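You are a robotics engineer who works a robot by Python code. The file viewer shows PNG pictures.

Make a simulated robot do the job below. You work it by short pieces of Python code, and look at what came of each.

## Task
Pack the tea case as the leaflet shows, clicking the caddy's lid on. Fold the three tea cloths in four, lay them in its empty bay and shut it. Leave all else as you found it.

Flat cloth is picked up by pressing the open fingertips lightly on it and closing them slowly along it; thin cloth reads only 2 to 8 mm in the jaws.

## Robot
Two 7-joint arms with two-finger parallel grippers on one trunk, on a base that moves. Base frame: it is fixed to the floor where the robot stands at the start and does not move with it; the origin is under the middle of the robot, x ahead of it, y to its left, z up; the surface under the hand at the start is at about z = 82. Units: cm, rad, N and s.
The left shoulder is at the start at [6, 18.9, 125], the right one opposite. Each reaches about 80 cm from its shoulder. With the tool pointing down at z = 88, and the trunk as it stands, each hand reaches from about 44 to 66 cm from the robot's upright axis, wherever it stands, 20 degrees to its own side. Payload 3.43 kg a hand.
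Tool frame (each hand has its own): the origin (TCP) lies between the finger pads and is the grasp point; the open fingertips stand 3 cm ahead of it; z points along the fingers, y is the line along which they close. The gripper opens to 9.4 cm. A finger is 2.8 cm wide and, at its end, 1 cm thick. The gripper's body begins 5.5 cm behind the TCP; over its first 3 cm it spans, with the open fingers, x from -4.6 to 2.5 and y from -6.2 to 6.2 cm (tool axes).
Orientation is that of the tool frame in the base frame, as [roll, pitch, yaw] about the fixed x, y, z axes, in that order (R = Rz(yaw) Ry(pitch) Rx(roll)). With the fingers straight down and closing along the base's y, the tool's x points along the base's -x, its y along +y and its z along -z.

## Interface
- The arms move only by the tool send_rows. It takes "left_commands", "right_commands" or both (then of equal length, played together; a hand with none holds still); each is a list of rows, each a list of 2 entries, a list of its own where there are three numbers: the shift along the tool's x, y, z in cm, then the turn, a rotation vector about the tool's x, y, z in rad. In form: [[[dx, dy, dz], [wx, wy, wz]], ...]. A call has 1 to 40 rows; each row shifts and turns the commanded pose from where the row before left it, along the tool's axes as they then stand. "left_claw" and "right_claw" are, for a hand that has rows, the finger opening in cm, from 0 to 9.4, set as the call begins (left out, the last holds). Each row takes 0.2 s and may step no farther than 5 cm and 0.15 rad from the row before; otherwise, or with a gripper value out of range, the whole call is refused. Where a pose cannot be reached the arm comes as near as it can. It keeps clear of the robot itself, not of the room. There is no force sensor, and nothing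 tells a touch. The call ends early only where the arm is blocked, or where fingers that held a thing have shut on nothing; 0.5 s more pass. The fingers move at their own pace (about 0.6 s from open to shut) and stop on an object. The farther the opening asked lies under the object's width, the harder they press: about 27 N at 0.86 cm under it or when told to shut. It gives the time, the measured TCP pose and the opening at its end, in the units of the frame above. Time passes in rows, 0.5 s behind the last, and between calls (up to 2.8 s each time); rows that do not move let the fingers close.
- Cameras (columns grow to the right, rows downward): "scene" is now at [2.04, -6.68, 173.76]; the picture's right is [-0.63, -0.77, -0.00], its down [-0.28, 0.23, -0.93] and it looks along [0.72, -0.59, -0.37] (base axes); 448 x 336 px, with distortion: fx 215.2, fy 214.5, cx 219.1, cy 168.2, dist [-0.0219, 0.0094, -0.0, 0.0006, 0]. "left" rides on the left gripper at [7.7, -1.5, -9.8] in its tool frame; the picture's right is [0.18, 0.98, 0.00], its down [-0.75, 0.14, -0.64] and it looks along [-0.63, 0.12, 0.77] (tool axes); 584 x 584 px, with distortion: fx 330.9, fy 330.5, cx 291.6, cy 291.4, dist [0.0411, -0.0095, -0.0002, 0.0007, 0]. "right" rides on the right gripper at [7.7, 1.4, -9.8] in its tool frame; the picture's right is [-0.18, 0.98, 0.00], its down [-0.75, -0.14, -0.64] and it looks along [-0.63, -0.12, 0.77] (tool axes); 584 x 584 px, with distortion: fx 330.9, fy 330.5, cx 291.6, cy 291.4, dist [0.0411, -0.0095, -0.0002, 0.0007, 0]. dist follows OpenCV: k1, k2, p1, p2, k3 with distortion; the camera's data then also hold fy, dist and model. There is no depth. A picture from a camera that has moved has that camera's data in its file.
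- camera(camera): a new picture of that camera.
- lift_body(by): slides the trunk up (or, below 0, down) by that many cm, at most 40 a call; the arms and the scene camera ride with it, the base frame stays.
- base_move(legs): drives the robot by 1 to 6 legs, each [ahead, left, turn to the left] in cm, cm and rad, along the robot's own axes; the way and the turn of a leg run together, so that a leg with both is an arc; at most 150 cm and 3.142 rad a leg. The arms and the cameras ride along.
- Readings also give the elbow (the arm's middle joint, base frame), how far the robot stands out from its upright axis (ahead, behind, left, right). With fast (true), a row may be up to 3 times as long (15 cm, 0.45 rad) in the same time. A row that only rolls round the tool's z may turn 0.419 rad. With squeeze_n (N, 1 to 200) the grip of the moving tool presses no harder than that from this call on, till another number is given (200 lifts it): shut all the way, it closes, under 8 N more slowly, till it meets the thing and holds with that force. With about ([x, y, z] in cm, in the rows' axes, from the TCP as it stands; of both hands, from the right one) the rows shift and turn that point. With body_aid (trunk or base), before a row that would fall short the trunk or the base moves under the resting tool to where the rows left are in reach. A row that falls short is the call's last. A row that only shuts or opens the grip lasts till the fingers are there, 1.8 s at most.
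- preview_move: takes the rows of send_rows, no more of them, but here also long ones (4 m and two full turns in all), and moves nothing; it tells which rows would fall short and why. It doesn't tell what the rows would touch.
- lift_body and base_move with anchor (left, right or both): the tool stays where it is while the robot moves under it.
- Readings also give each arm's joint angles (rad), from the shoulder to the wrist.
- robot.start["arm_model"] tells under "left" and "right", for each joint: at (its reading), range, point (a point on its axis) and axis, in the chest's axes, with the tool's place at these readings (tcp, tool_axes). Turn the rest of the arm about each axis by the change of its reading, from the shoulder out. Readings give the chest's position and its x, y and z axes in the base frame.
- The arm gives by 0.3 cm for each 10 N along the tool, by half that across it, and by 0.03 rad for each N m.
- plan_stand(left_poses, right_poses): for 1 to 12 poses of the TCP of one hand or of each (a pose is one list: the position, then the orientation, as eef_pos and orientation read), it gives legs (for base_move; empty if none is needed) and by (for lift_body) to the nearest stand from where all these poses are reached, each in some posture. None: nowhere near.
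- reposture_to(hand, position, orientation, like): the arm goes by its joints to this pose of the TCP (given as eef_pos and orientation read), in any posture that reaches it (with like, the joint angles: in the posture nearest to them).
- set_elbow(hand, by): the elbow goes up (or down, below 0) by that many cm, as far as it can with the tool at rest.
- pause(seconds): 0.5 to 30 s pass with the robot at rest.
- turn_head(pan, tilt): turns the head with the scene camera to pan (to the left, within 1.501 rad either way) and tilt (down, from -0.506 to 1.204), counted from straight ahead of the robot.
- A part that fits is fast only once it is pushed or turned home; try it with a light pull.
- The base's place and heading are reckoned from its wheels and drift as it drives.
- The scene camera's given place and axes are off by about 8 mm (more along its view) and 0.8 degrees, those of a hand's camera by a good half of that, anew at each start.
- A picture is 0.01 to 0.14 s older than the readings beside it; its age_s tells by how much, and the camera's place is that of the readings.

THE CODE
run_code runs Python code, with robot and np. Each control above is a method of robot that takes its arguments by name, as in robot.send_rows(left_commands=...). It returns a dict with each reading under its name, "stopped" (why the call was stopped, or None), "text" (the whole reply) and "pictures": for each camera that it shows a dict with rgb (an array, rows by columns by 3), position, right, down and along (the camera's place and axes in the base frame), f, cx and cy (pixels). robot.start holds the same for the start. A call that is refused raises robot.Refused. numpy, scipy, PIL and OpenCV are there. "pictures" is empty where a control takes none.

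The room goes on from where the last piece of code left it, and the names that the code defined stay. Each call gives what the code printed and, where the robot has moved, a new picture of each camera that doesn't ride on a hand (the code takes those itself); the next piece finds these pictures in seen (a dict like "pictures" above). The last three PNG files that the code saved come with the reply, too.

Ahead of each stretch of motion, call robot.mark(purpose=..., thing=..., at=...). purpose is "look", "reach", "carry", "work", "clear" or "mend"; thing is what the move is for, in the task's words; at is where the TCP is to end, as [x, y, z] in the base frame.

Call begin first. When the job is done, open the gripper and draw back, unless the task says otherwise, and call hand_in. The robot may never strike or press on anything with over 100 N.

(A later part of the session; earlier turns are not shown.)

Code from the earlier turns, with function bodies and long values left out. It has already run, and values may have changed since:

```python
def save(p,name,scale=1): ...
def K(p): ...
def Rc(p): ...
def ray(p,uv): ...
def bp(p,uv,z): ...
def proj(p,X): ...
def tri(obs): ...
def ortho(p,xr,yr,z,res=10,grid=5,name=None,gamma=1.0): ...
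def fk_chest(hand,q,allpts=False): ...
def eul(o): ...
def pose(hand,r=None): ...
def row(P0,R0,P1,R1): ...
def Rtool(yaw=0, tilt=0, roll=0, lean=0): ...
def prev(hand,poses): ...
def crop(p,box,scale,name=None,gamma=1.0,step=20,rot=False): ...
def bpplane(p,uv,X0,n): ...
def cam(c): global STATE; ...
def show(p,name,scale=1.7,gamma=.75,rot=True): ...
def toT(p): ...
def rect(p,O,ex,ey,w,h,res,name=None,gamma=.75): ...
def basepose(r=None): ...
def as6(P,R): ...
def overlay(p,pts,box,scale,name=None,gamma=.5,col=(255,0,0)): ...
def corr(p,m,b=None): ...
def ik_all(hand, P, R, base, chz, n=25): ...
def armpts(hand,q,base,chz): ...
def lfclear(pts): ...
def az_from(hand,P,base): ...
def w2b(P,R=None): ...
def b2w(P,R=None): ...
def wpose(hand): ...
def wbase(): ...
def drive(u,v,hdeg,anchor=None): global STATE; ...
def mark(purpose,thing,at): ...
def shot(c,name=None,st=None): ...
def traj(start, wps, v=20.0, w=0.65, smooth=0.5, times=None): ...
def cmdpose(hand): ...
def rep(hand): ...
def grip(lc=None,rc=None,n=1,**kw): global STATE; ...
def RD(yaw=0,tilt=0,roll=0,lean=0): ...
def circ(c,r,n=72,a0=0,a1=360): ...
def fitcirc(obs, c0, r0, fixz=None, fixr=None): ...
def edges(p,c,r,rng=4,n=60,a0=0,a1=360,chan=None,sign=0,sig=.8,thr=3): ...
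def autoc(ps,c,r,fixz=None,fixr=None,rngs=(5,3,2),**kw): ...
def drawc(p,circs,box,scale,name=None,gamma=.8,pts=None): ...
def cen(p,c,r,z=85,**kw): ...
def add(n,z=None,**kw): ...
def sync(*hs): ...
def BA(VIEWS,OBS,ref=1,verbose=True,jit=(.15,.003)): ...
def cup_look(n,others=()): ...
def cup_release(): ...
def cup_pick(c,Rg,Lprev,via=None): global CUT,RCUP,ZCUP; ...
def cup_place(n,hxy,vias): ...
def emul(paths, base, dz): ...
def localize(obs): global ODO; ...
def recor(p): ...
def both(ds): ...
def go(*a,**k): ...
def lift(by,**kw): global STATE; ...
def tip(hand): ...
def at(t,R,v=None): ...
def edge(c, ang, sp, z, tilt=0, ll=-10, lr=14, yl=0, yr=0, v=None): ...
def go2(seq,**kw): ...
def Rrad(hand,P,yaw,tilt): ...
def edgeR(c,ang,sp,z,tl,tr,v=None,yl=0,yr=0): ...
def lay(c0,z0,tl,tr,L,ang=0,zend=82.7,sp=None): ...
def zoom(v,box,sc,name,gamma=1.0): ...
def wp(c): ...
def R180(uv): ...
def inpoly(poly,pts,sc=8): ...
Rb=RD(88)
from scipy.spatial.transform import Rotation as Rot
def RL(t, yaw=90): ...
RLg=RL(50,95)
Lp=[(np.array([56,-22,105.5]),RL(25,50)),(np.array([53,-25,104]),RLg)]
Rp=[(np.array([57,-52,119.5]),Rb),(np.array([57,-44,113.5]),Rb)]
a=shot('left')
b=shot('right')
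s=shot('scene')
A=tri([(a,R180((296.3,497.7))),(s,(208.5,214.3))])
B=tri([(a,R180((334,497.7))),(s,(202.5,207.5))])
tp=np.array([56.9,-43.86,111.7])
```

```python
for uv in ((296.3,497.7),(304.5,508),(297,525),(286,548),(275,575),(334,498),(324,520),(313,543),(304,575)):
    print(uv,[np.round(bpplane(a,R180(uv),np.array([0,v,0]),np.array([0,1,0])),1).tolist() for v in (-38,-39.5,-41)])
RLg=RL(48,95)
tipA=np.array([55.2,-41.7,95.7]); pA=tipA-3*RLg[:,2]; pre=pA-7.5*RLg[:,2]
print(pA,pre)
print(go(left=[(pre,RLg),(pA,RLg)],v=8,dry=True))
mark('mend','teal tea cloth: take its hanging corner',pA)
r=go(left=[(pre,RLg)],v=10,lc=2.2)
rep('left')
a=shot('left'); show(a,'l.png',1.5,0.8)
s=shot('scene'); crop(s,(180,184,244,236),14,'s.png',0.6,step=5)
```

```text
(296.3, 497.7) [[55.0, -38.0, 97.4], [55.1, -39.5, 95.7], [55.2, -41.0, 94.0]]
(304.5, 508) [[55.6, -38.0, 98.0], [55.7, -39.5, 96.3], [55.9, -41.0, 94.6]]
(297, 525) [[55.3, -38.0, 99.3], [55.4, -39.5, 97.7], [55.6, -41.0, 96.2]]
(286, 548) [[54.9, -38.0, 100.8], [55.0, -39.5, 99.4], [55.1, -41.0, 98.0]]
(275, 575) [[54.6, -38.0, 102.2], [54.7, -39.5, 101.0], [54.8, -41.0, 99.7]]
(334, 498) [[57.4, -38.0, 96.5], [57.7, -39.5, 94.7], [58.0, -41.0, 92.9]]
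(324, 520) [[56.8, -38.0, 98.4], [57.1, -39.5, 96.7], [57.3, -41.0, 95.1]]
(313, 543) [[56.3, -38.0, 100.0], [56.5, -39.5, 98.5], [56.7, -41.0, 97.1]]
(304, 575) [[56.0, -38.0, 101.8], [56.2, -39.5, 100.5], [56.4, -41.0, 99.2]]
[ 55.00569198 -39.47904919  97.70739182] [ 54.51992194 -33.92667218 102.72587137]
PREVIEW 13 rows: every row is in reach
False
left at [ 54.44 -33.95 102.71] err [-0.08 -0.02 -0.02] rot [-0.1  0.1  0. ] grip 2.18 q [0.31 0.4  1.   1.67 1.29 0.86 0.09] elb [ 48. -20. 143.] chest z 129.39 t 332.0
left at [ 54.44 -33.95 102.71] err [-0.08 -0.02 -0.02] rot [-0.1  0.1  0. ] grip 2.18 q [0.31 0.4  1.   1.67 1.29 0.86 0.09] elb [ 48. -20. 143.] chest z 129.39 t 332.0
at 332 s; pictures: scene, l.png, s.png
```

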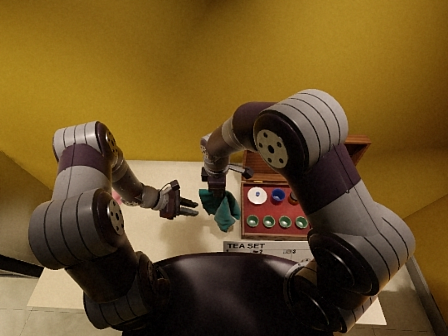

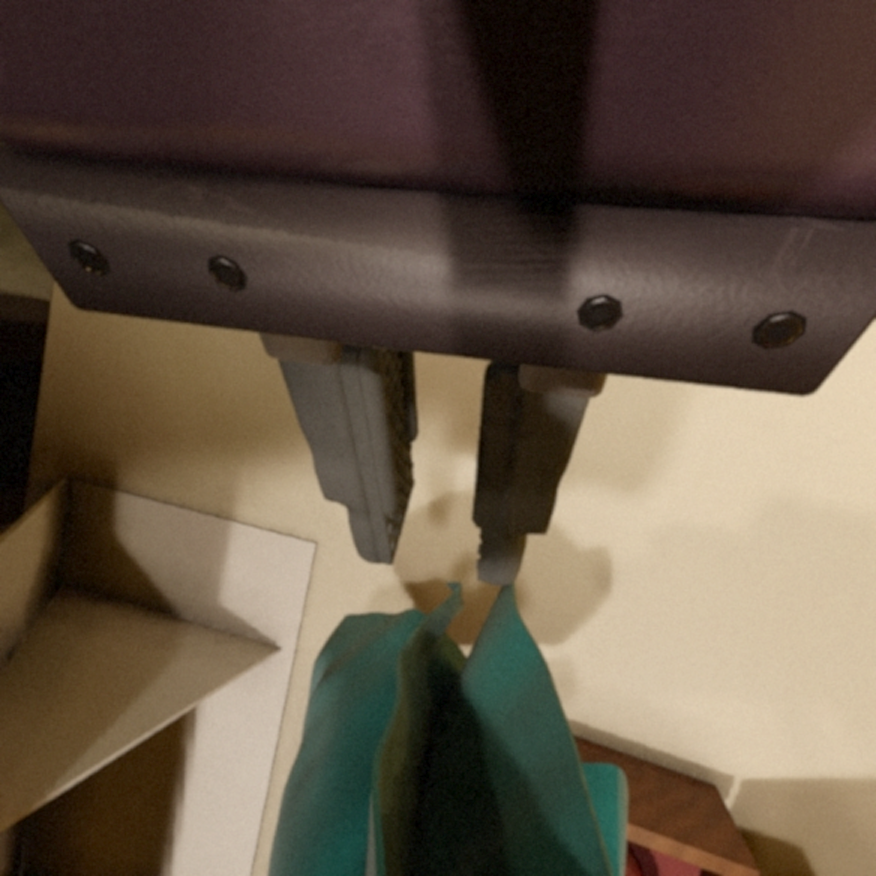

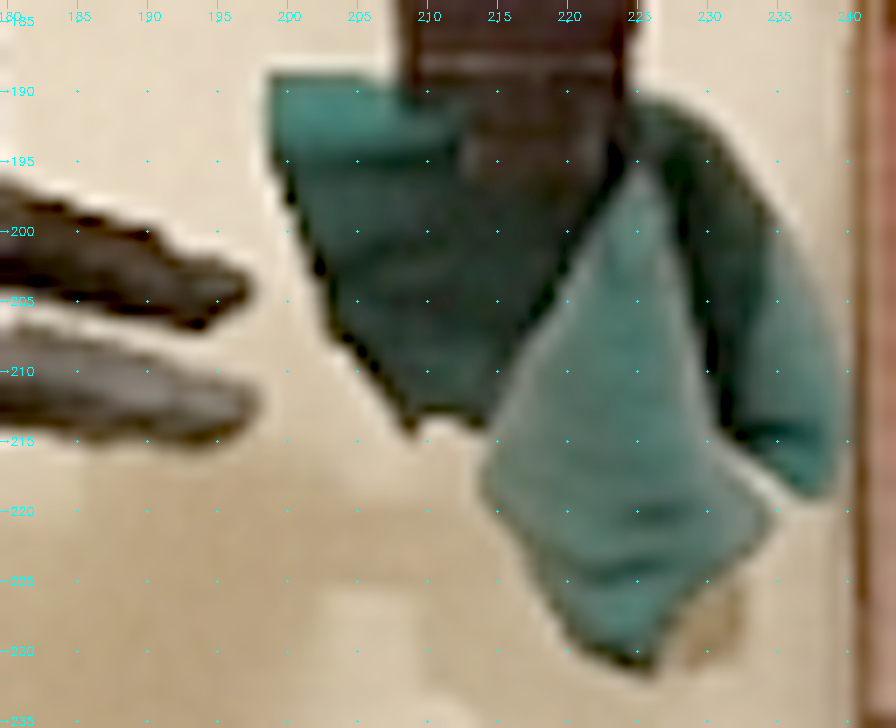

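```python
a0=a
for uv in ((452,583),(462,597),(430,622),(405,652),(390,720),(376,770),(372,860),(507,585),(545,650),(580,770),(470,670)):
    uv=np.array(uv)/1.5
    print(np.round(uv),[np.round(bpplane(a,R180(uv),np.array([0,v,0]),np.array([0,1,0])),1).tolist() for v in (-38,-39,-40,-41)])
# where the fingertips' inner faces will be
for dz in (0,):
    for y in (-1.1,1.1):
        for x in (-1.4,1.4):
            P=pA+3*RLg[:,2]+y*RLg[:,1]+x*RLg[:,0]; print(y,x,np.round(P,1),np.round((583-np.array(proj(a,P)).ravel())*1.5))
```

```text
[301. 389.] [[55.3, -38.0, 99.8], [55.3, -39.0, 97.6], [55.2, -40.0, 95.4], [55.2, -41.0, 93.2]]
[308. 398.] [[55.7, -38.0, 100.5], [55.7, -39.0, 98.4], [55.7, -40.0, 96.4], [55.8, -41.0, 94.3]]
[287. 415.] [[55.0, -38.0, 102.4], [54.9, -39.0, 100.6], [54.9, -40.0, 98.8], [54.8, -41.0, 97.0]]
[270. 435.] [[54.7, -38.0, 104.0], [54.6, -39.0, 102.4], [54.4, -40.0, 100.8], [54.3, -41.0, 99.3]]
[260. 480.] [[54.9, -38.0, 106.1], [54.8, -39.0, 104.9], [54.7, -40.0, 103.7], [54.6, -41.0, 102.4]]
[251. 513.] [[54.9, -38.0, 107.3], [54.8, -39.0, 106.2], [54.7, -40.0, 105.1], [54.6, -41.0, 104.1]]
[248. 573.] [[55.2, -38.0, 108.7], [55.2, -39.0, 107.8], [55.2, -40.0, 106.9], [55.1, -41.0, 106.1]]
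[338. 390.] [[57.0, -38.0, 98.8], [57.3, -39.0, 96.5], [57.5, -40.0, 94.1], [57.7, -41.0, 91.8]]
[363. 433.] [[58.0, -38.0, 102.2], [58.4, -39.0, 100.3], [58.8, -40.0, 98.5], [59.2, -41.0, 96.6]]
[387. 513.] [[58.4, -38.0, 105.9], [58.8, -39.0, 104.6], [59.3, -40.0, 103.3], [59.7, -41.0, 102.1]]
[313. 447.] [[56.2, -38.0, 103.9], [56.3, -39.0, 102.4], [56.4, -40.0, 100.8], [56.5, -41.0, 99.2]]
-1.1 -1.4 [ 56.2 -40.7  94.7] [473. 597.]
-1.1 1.4 [ 56.4 -42.5  96.7] [463. 667.]
1.1 -1.4 [ 54.  -40.9  94.7] [422. 587.]
1.1 1.4 [ 54.2 -42.7  96.7] [407. 656.]
at 332 s; pictures: none, as the robot has not moved
```

```python
pA2=pA+np.array([0.05,-0.2,-0.2])
mark('mend','teal tea cloth: take its hanging corner',pA2)
r=go(left=[(pA2,RLg)],v=6)
a=shot('left'); show(a,'l0.png',1.5,0.8)
grip(lc=0,squeeze_n=20)
a=shot('left'); show(a,'l.png',1.5,0.8)
s=shot('scene'); crop(s,(180,184,244,236),14,'s.png',0.6,step=5)
```

```text
left at [ 55.09 -39.73  97.55] err [ 0.03 -0.05  0.04] rot [-0.2  0.   0. ] grip 2.18 q [ 0.1   0.54  1.1   1.5   1.56  0.84 -0.01] elb [ 50. -25. 138.] chest z 129.39 t 334.5
left at [ 55.08 -39.69  97.54] err [ 0.03 -0.01  0.03] rot [-0.3  0.2  0.1] grip 0.59 q [ 0.1   0.55  1.1   1.5   1.56  0.84 -0.  ] elb [ 50. -25. 138.] chest z 129.39 t 336.5
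at 338 s; pictures: scene, l0.png, l.png, s.png
```

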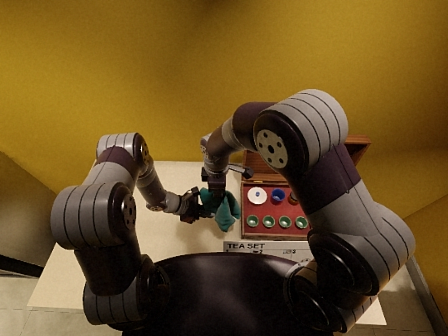

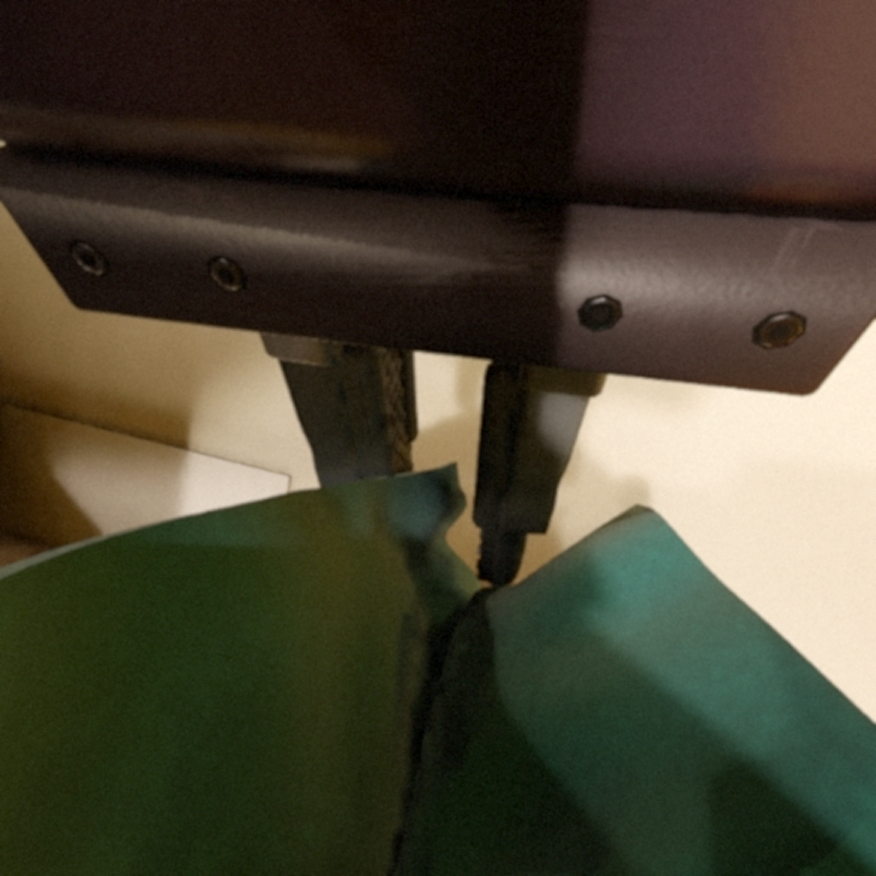

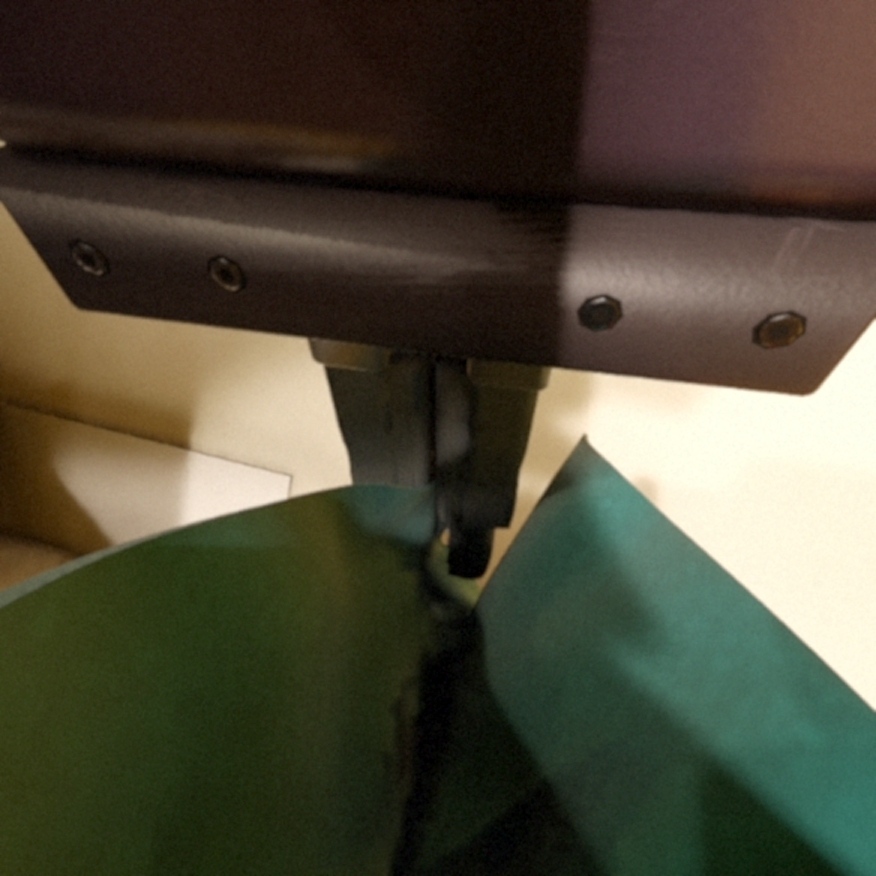

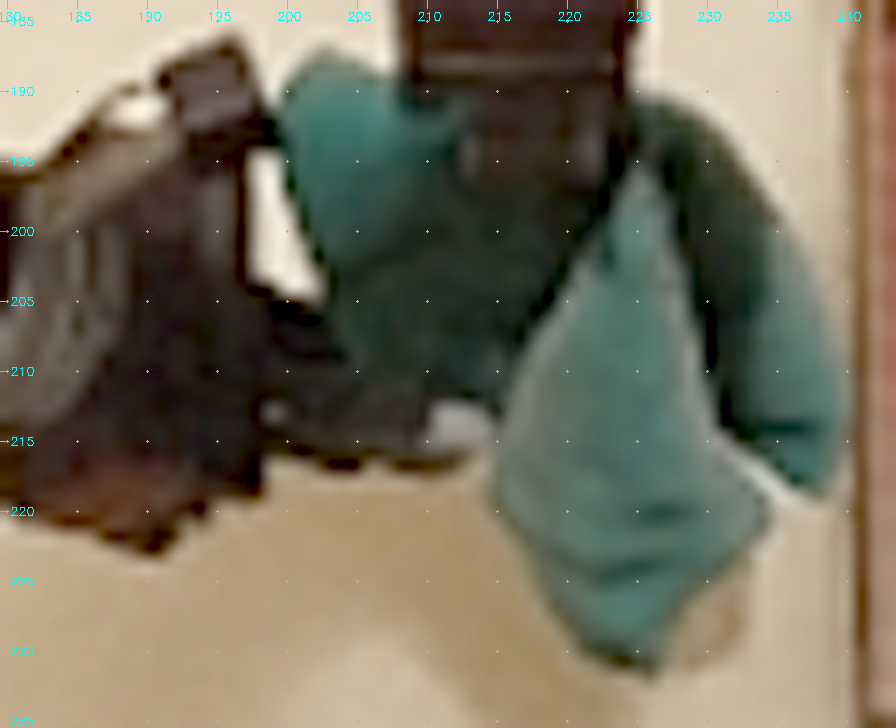

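```python
def LG(G,R,off=1.5): return (np.array(G,float)-off*R[:,2],R)
def RG(G,R,off=2.3): return (np.array(G,float)-off*R[:,2],R)
W=[((55.5,-34,101.5),45,(54.5,-44.5,111),50),
   ((58,-32,100),42,(53.5,-45,106.5),15),
   ((62.5,-29.8,96),38,(58,-44,97),0),
   ((64.5,-19.5,91),35,(60,-33.8,88),0),
   ((65,-10.5,88.5),35,(60.5,-24.5,83.6),0)]
Lp=[LG(w[0],RL(w[1],92)) for w in W]; Rp=[RG(w[2],RD(w[3])) for w in W]
print([round(float(np.linalg.norm(np.array(w[0])-w[2])),1) for w in W])
print(go(left=Lp,right=Rp,v=10,dry=True))
```

```text
[14.2, 15.2, 14.9, 15.3, 15.5]
PREVIEW 30 rows: every row is in reach
False
at 342 s; pictures: scene
```

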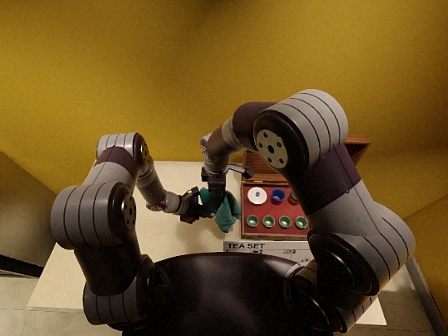

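```python
mark('mend','teal tea cloth: spread its long edge on the table',Rp[-1][0])
r=go(left=Lp,right=Rp,v=10)
rep('left');rep('right')
a=shot('left'); b=shot('right'); show(b,'r.png',1.3,0.8)
s=shot('scene'); ortho(s,(32,80),(-56,0),82.7,res=16,grid=4,name='s.png',gamma=0.8)
ortho(b,(32,80),(-56,0),82.7,res=16,grid=4,name='o.png',gamma=0.8)
```

```text
left at [ 64.6  -10.09  89.38] err [-0.37 -0.45 -0.35] rot [-0.   0.3  0. ] grip 0.62 q [ 0.65  1.48 -0.02  1.22  0.61  0.95  0.47] elb [ 52.  -8. 129.] chest z 129.15 t 349.7
right at [ 60.67 -23.99  86.16] err [0.17 0.51 0.26] rot [ 0.8 -0.6 -0.1] grip 0.24 q [-0.88  1.56  0.18  0.61  0.    0.78  0.88] elb [ 46. -41. 123.] chest z 129.15 t 349.7
left at [ 64.6  -10.09  89.38] err [-0.37 -0.45 -0.35] rot [-0.   0.3  0. ] grip 0.62 q [ 0.65  1.48 -0.02  1.22  0.61  0.95  0.47] elb [ 52.  -8. 129.] chest z 129.15 t 349.7
right at [ 60.67 -23.99  86.16] err [0.17 0.51 0.26] rot [ 0.8 -0.6 -0.1] grip 0.24 q [-0.88  1.56  0.18  0.61  0.    0.78  0.88] elb [ 46. -41. 123.] chest z 129.15 t 349.7
at 350 s; pictures: scene, r.png, s.png, o.png
```

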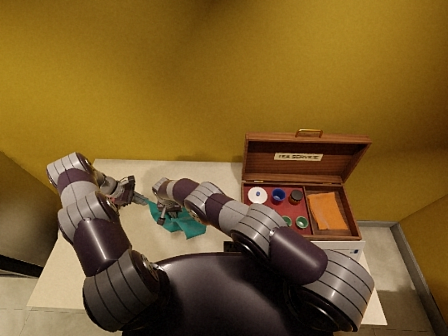

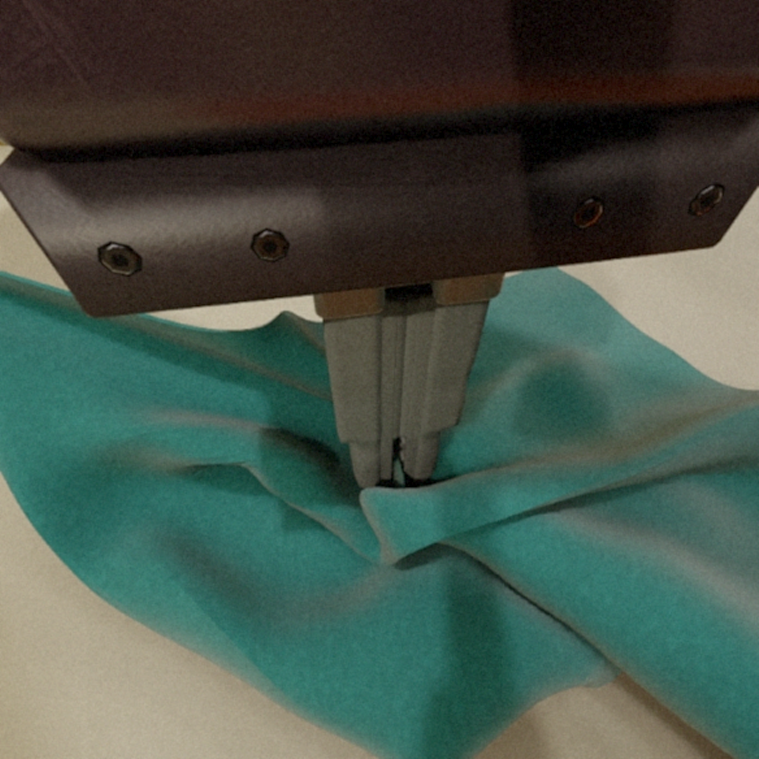

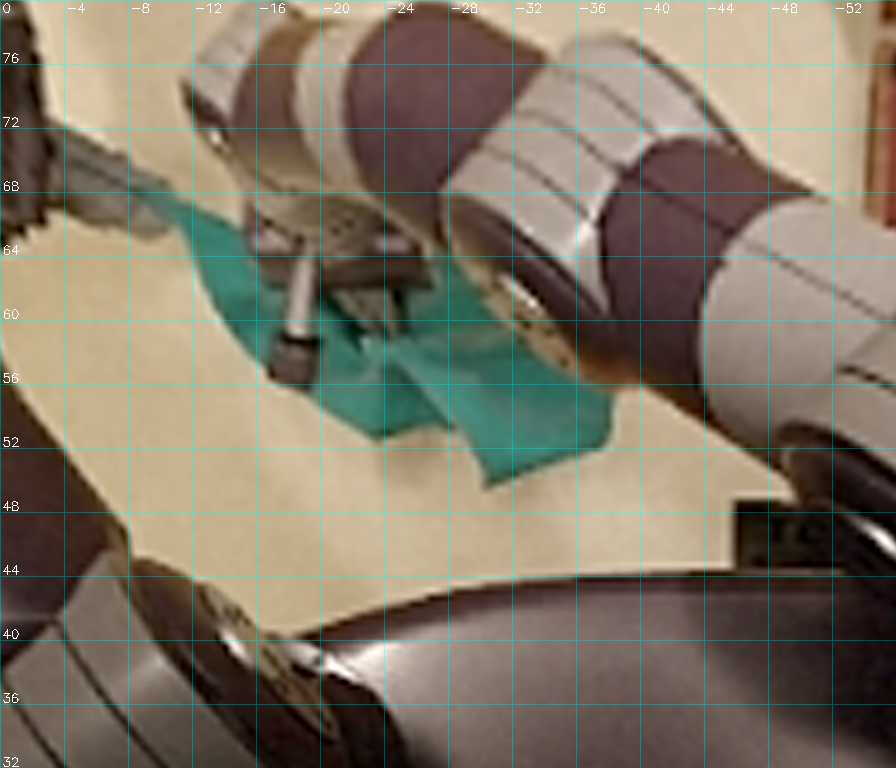

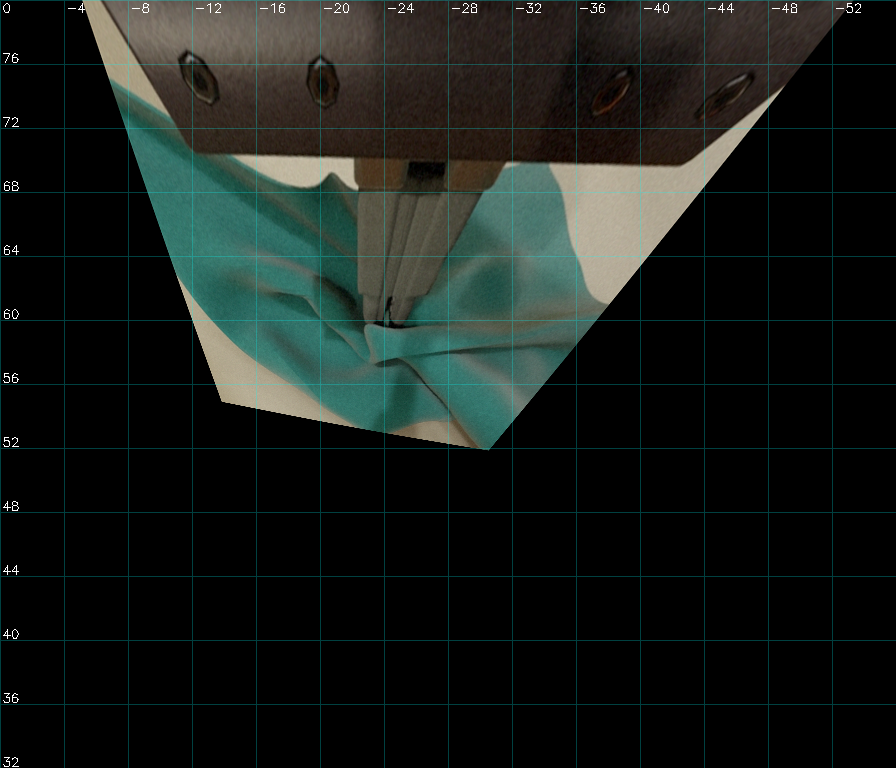

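```python
cr=cmdpose('right')[0].copy()
mark('mend','teal tea cloth: let go and go to its far corner',[62,-38,99])
grip(rc=2.5,squeeze_n=20)
r=go(right=[(cr+[0,0,4.5],RD(0),9),(np.array([62,-36,99]),RD(0),14)],rc=2.5)
rep('left');rep('right')
a=shot('left'); b=shot('right'); show(b,'r.png',1.3,0.8)
s=shot('scene'); ortho(s,(40,80),(-50,-4),82.7,res=18,grid=4,name='s.png',gamma=0.8)
ortho(b,(40,80),(-50,-4),82.7,res=18,grid=4,name='o.png',gamma=0.8)
```

```text
right at [ 60.39 -24.41  85.79] err [-0.11  0.09 -0.11] rot [ 0.1 -0.1 -0. ] grip 2.27 q [-0.88  1.57  0.18  0.61 -0.    0.78  0.88] elb [ 46. -41. 123.] chest z 129.17 t 350.6
right at [ 61.9  -35.92  98.92] err [-0.1   0.08 -0.08] rot [-0.3 -0.2 -0. ] grip 2.57 q [-0.69  0.83  0.5   1.25 -0.01  0.57  0.7 ] elb [ 48. -47. 140.] chest z 129.17 t 353.9
left at [64.74 -9.75 89.66] err [-0.23 -0.11 -0.07] rot [-0.2  0.1  0.2] grip 0.62 q [ 0.66  1.48 -0.03  1.21  0.6   0.96  0.47] elb [ 52.  -8. 129.] chest z 129.17 t 353.9
right at [ 61.9  -35.92  98.92] err [-0.1   0.08 -0.08] rot [-0.3 -0.2 -0. ] grip 2.57 q [-0.69  0.83  0.5   1.25 -0.01  0.57  0.7 ] elb [ 48. -47. 140.] chest z 129.17 t 353.9
at 355 s; pictures: scene, r.png, s.png, o.png
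```

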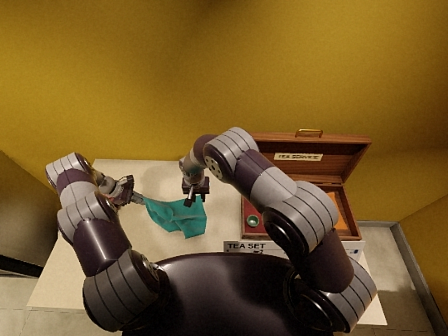

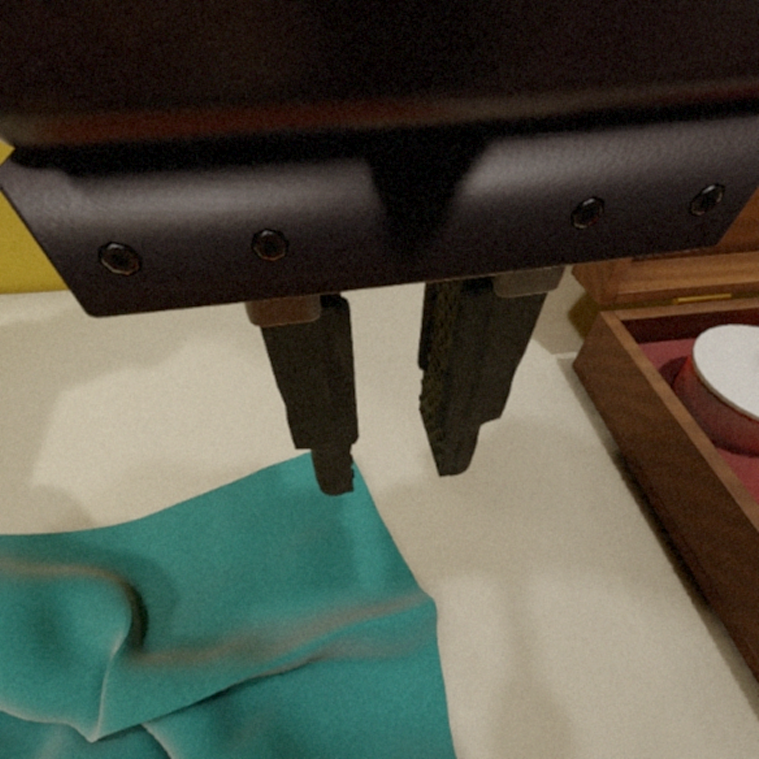

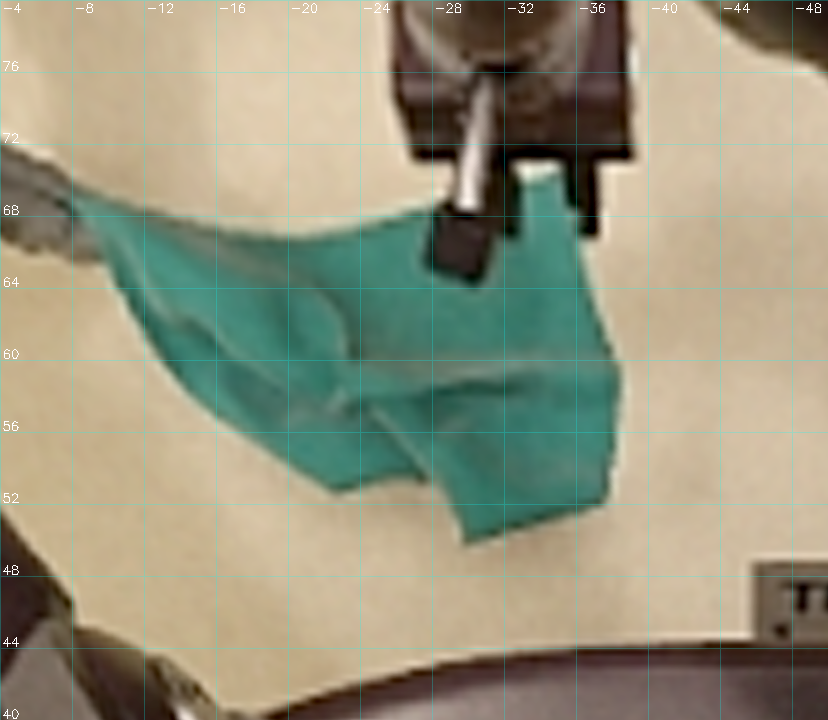

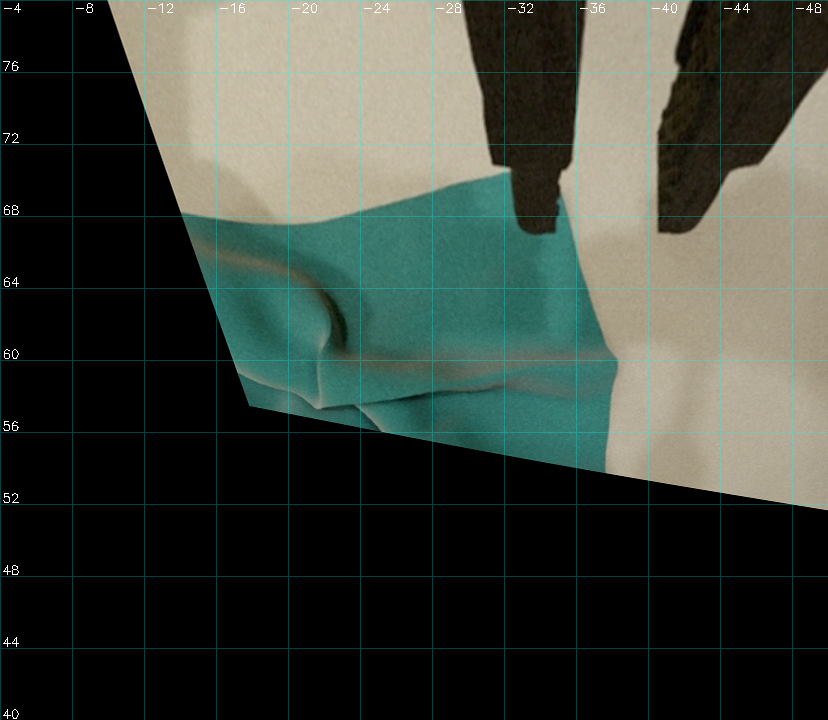

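```python
pB=np.array([68.7,-32.8,85.0])
for yaw,tl in ((15,0),(20,6),(25,10)):
    R_=RD(yaw,tl); tp_=np.array([68.7,-32.8,82.0]); P=tp_-3*R_[:,2]+[0,0,1.4*np.sin(np.radians(tl))]
    print(yaw,tl,np.round(R_[:,2],2),np.round(P,1),go(right=[(P+[0,0,3],R_),(P,R_)],dry=True))
```

```text
PREVIEW 7 rows: every row is in reach
15 0 [ 0.  0. -1.] [ 68.7 -32.8  85. ] False
PREVIEW 7 rows: every row is in reach
20 6 [ 0.1   0.04 -0.99] [ 68.4 -32.9  85.1] False
PREVIEW 7 rows: every row is in reach
25 10 [ 0.16  0.07 -0.98] [ 68.2 -33.   85.2] False
at 355 s; pictures: scene
```

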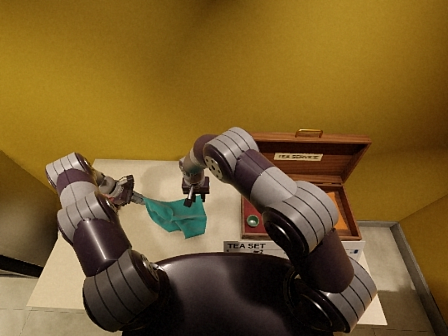

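```python
R15=RD(15)
mark('mend','teal tea cloth: pinch its far corner',pB)
r=go(right=[(pB+[-0.3,0,5],R15,12),(pB+[0,0,1.8],R15,7)],rc=3.4)
rep('right')
b=shot('right'); show(b,'r.png',1.3,0.8)
im=ortho(b,(60,78),(-42,-24),82.5,res=40,grid=1,name='o.png',gamma=0.8)
```

```text
right at [ 68.65 -32.73  86.75] err [-0.05  0.07 -0.05] rot [-0.1 -0.1 -0. ] grip 3.39 q [-0.66  1.53  0.2   0.62 -0.    0.79  0.4 ] elb [ 51. -46. 124.] chest z 129.17 t 357.1
right at [ 68.65 -32.73  86.75] err [-0.05  0.07 -0.05] rot [-0.1 -0.1 -0. ] grip 3.39 q [-0.66  1.53  0.2   0.62 -0.    0.79  0.4 ] elb [ 51. -46. 124.] chest z 129.17 t 357.1
at 357 s; pictures: scene, r.png, o.png
```

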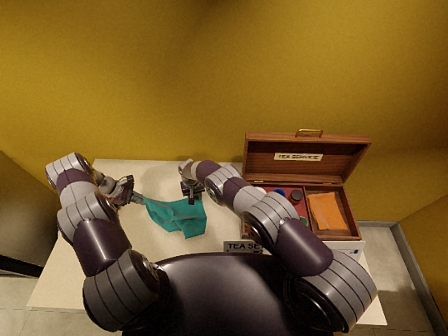

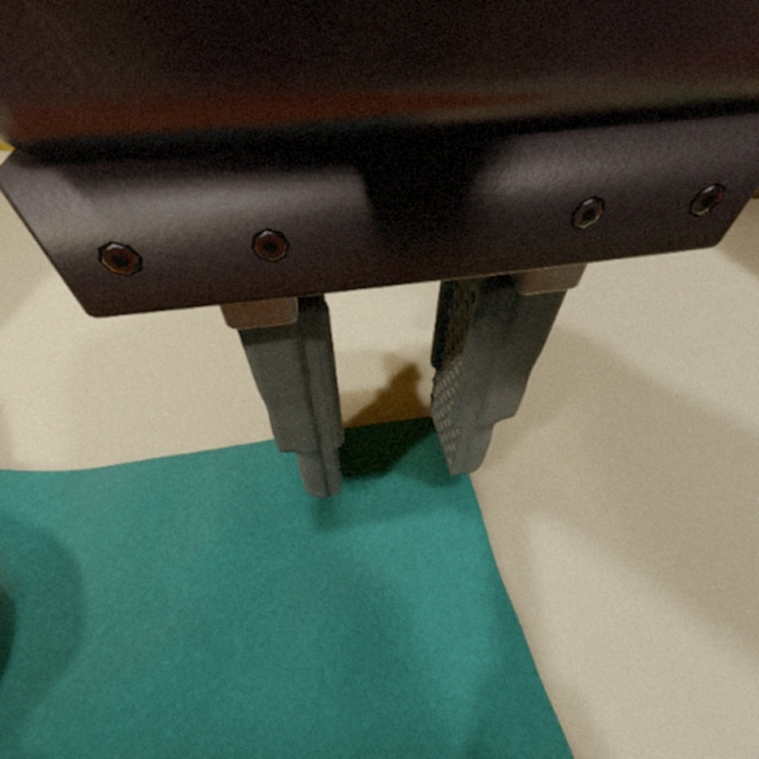

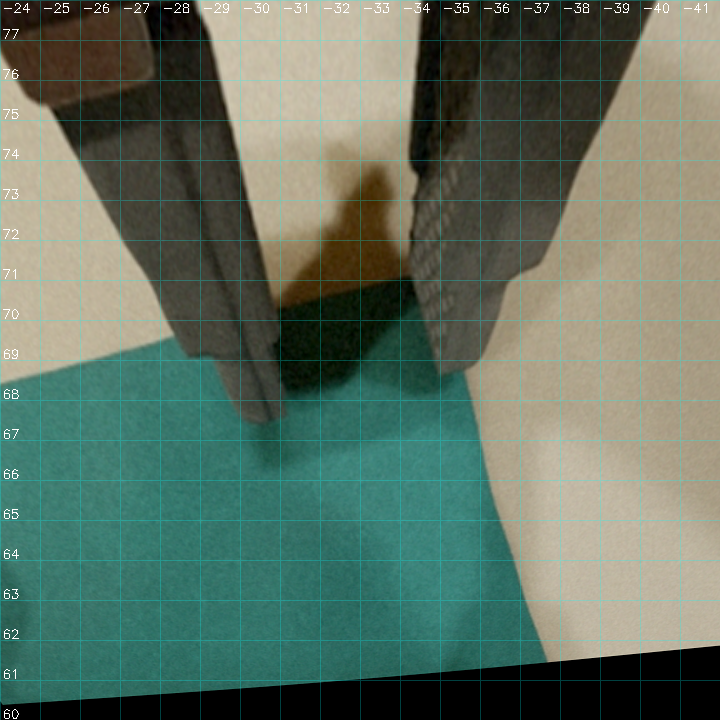

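```python
r=go(right=[(pB+[0.15,0,-0.05],R15,4)])
rep('right')
grip(rc=0,squeeze_n=7.5)
b=shot('right'); show(b,'r.png',1.3,0.8)
def pairW(u,ztip,vc=-23.5,sp=25.3,tl=0,tf=0):
    Rl=Rot.from_euler('y',-tf,degrees=True).as_matrix()@RL(tl,90); Rr=RD(0,tf)
    return (np.array([u,vc+sp/2,ztip])-3*Rl[:,2],Rl),(np.array([u,vc-sp/2,ztip])-3*Rr[:,2],Rr)
print(np.round(pairW(50,100,tf=10)[0][1][:,2],2),np.round(pairW(50,100,tf=10)[1][1][:,2],2))
print(cmdpose('left')[0])
seq=[pairW(62,94,-22.5,24,15),pairW(54,104,-23,25,5),pairW(48,110,-23.5,25.3,0)]
print(go(left=[q[0] for q in seq],right=[q[1] for q in seq],v=12,dry=True))
seq2=seq+[pairW(53.5,105.5),pairW(58.5,101),pairW(63.5,96.5),pairW(66,94.5),pairW(62,93.5),pairW(56,89),pairW(51.5,83.5)]
print(go(left=[q[0] for q in seq2],right=[q[1] for q in seq2],v=14,dry=True))
```

```text
right at [ 68.79 -32.64  85.29] err [-0.06  0.16  0.34] rot [ 0.  -0.3 -0. ] grip 3.39 q [-0.65  1.63  0.14  0.55 -0.    0.82  0.4 ] elb [ 51. -46. 122.] chest z 129.22 t 358.2
right at [ 68.79 -32.64  85.29] err [-0.06  0.16  0.34] rot [ 0.  -0.3 -0. ] grip 3.39 q [-0.65  1.63  0.14  0.55 -0.    0.82  0.4 ] elb [ 51. -46. 122.] chest z 129.22 t 358.2
right at [ 68.88 -32.56  85.29] err [0.03 0.24 0.34] rot [-0.2 -0.3 -0.1] grip 0.29 q [-0.66  1.64  0.13  0.54 -0.01  0.83  0.4 ] elb [ 51. -46. 122.] chest z 129.17 t 360.7
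[ 0.17  0.   -0.98] [ 0.17  0.   -0.98]
[64.96997371 -9.64015946 89.72872807]
PREVIEW 18 rows: every row is in reach
False
PREVIEW 31 rows: every row is in reach
False
at 361 s; pictures: scene, r.png
```

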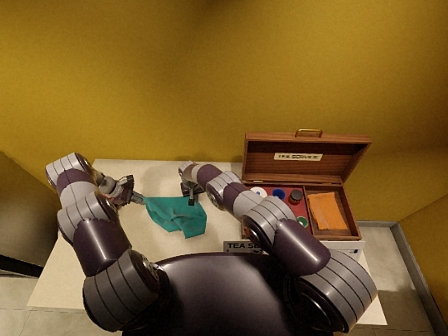

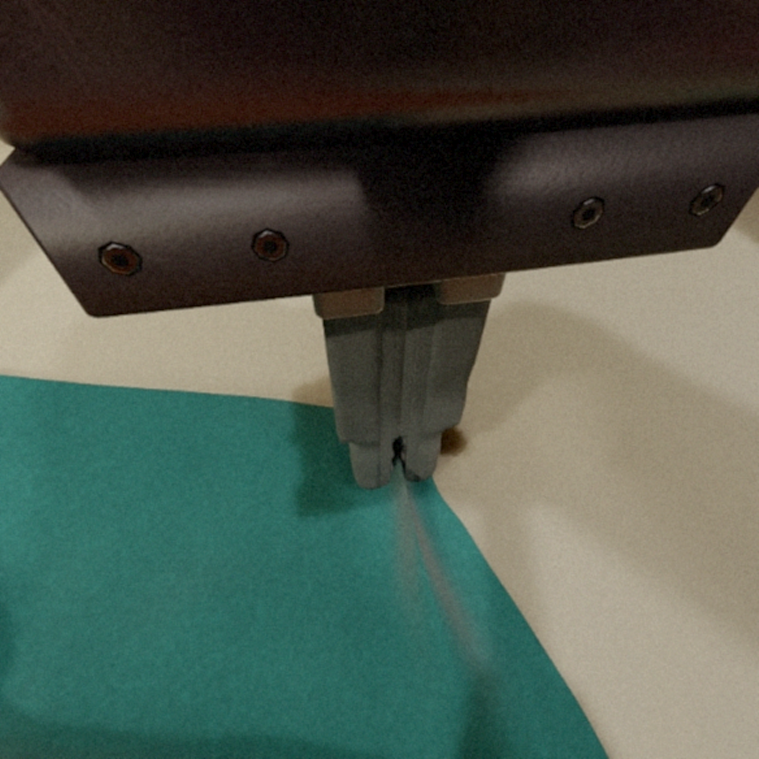

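```python
seq=[pairW(64,92,-22.3,22.5,20),pairW(56,103,-23,24,6),pairW(49,111,-23.5,24.6,0)]
mark('mend','teal tea cloth: lift it by the long edge',seq[-1][1][0])
r=go(left=[q[0] for q in seq],right=[q[1] for q in seq],v=12,lc=0,rc=0,squeeze_n=20,pre=1)
rep('left');rep('right')
a=shot('left'); b=shot('right'); show(b,'r.png',1.2,0.8); show(a,'l.png',1.2,0.8)
s=shot('scene'); crop(s,(90,170,230,280),7,'s.png',0.7)
```

```text
left at [ 48.93 -11.11 113.96] err [-0.07  0.09 -0.04] rot [-0.  -0.1 -0. ] grip 0.62 q [0.63 0.31 0.08 2.37 0.   0.38 0.94] elb [ 38. -19. 158.] chest z 129.75 t 365.0
right at [ 48.81 -35.66 113.88] err [-0.19  0.14 -0.12] rot [0.2 0.1 0.3] grip 0.26 q [-0.92  0.22  0.58  1.68  0.01  0.65  0.92] elb [ 37. -51. 154.] chest z 129.75 t 365.0
left at [ 48.93 -11.11 113.96] err [-0.07  0.09 -0.04] rot [-0.  -0.1 -0. ] grip 0.62 q [0.63 0.31 0.08 2.37 0.   0.38 0.94] elb [ 38. -19. 158.] chest z 129.75 t 365.0
right at [ 48.81 -35.66 113.88] err [-0.19  0.14 -0.12] rot [0.2 0.1 0.3] grip 0.26 q [-0.92  0.22  0.58  1.68  0.01  0.65  0.92] elb [ 37. -51. 154.] chest z 129.75 t 365.0
at 366 s; pictures: scene, r.png, l.png, s.png
```

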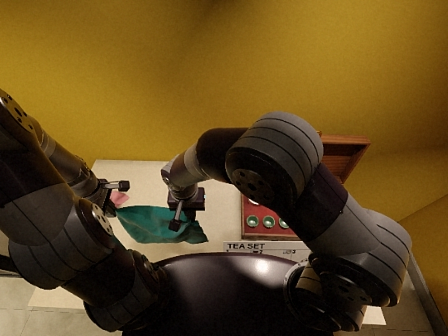

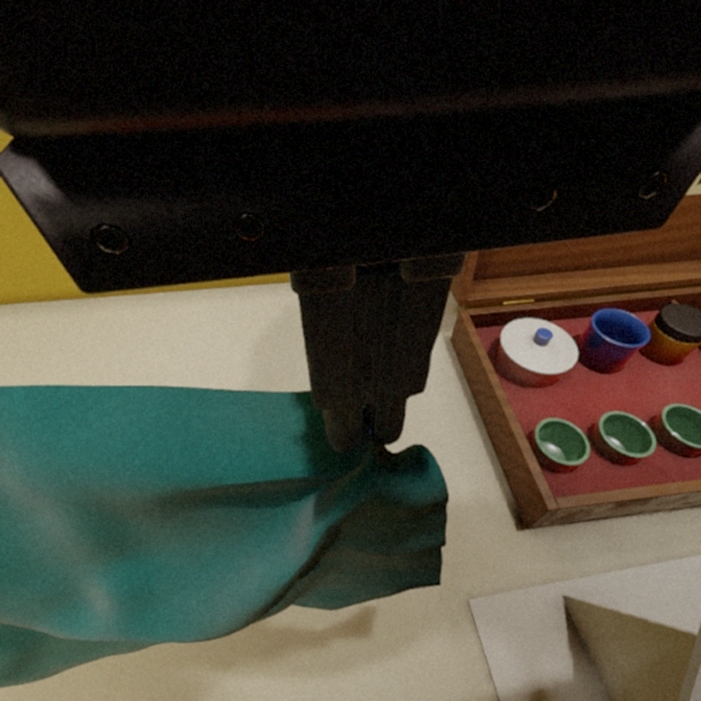

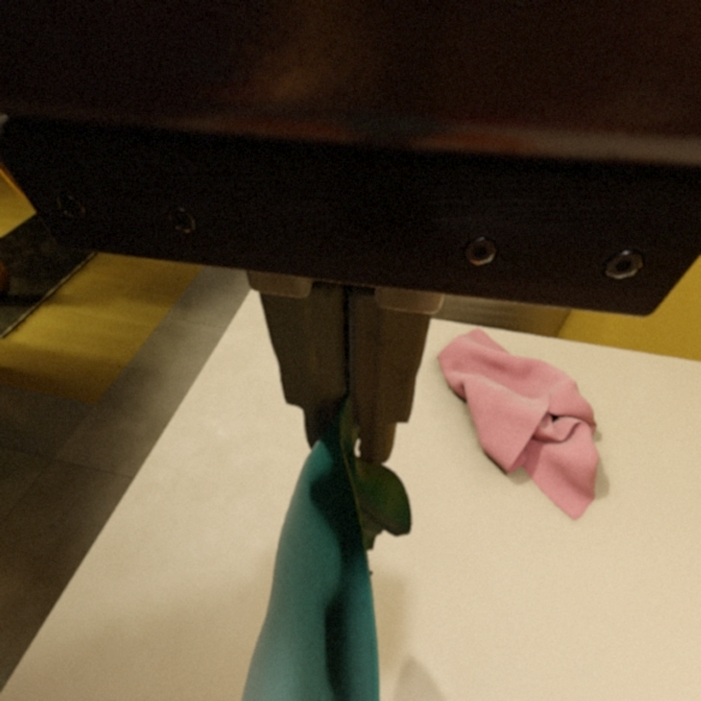

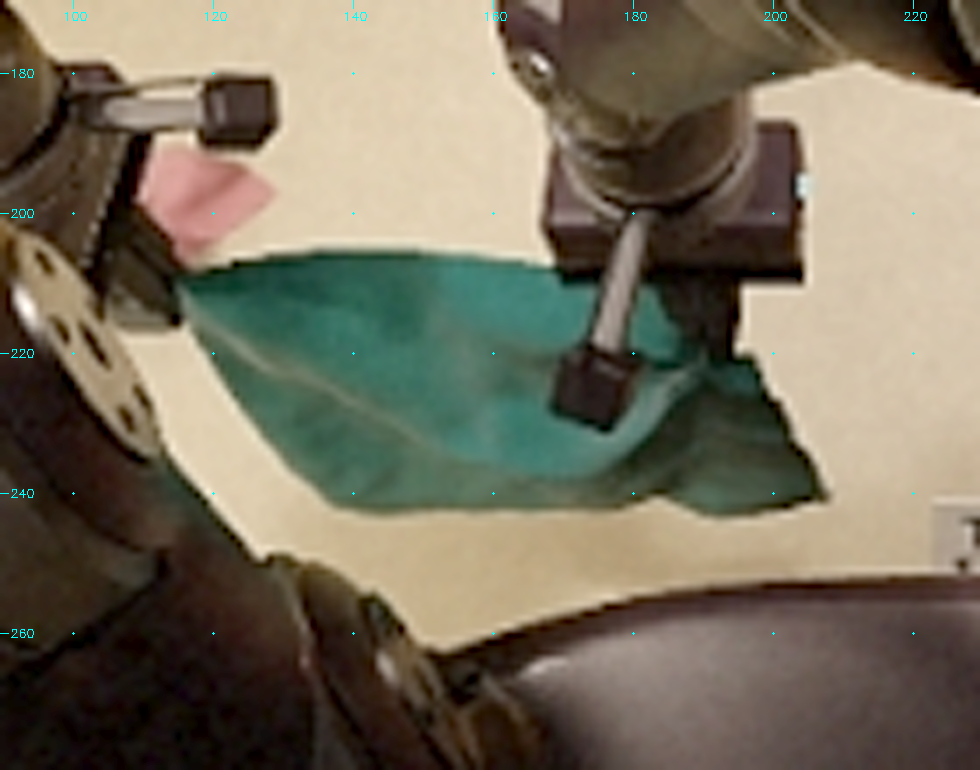

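```python
def pairE(u,zt,vr=-36.0,sp=24.2,tl=-28,dzl=1.2,ul=0):
    Rl=RL(tl,90); Rr=RD(0)
    E=np.array([u+ul,vr+sp,zt+dzl])
    return (E-1.4*Rl[:,0],Rl),(np.array([u,vr,zt+3]),Rr)
seq=[pairE(48.5,109)]
full=seq+[pairE(53.5,105.5),pairE(58.5,101),pairE(63.5,96.5),pairE(66,94.5),pairE(62,93.5),pairE(56,89),pairE(51.5,84.3)]
print(go(left=[q[0] for q in full],right=[q[1] for q in full],v=14,dry=True))
r=go(left=[q[0] for q in seq],right=[q[1] for q in seq],v=8,w=0.4)
rep('left');rep('right')
a=shot('left'); b=shot('right'); show(b,'r.png',1.2,0.8); show(a,'l.png',1.2,0.8)
s=shot('scene'); crop(s,(90,170,230,280),7,'s.png',0.7)
```

```text
PREVIEW 21 rows: every row is in reach
False
left at [ 48.42 -10.54 110.81] err [-0.08  0.03 -0.05] rot [-0.   0.2 -0.1] grip 0.62 q [ 0.31 -0.09  0.86  2.1  -1.34  0.48  2.53] elb [ 38. -24. 154.] chest z 129.16 t 368.5
right at [ 48.31 -35.9  111.86] err [-0.19  0.1  -0.14] rot [0.2 0.1 0.3] grip 0.26 q [-0.93  0.25  0.57  1.71  0.01  0.6   0.92] elb [ 37. -51. 153.] chest z 129.16 t 368.5
left at [ 48.42 -10.54 110.81] err [-0.08  0.03 -0.05] rot [-0.   0.2 -0.1] grip 0.62 q [ 0.31 -0.09  0.86  2.1  -1.34  0.48  2.53] elb [ 38. -24. 154.] chest z 129.16 t 368.5
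right at [ 48.31 -35.9  111.86] err [-0.19  0.1  -0.14] rot [0.2 0.1 0.3] grip 0.26 q [-0.93  0.25  0.57  1.71  0.01  0.6   0.92] elb [ 37. -51. 153.] chest z 129.16 t 368.5
at 369 s; pictures: scene, r.png, l.png, s.png
```

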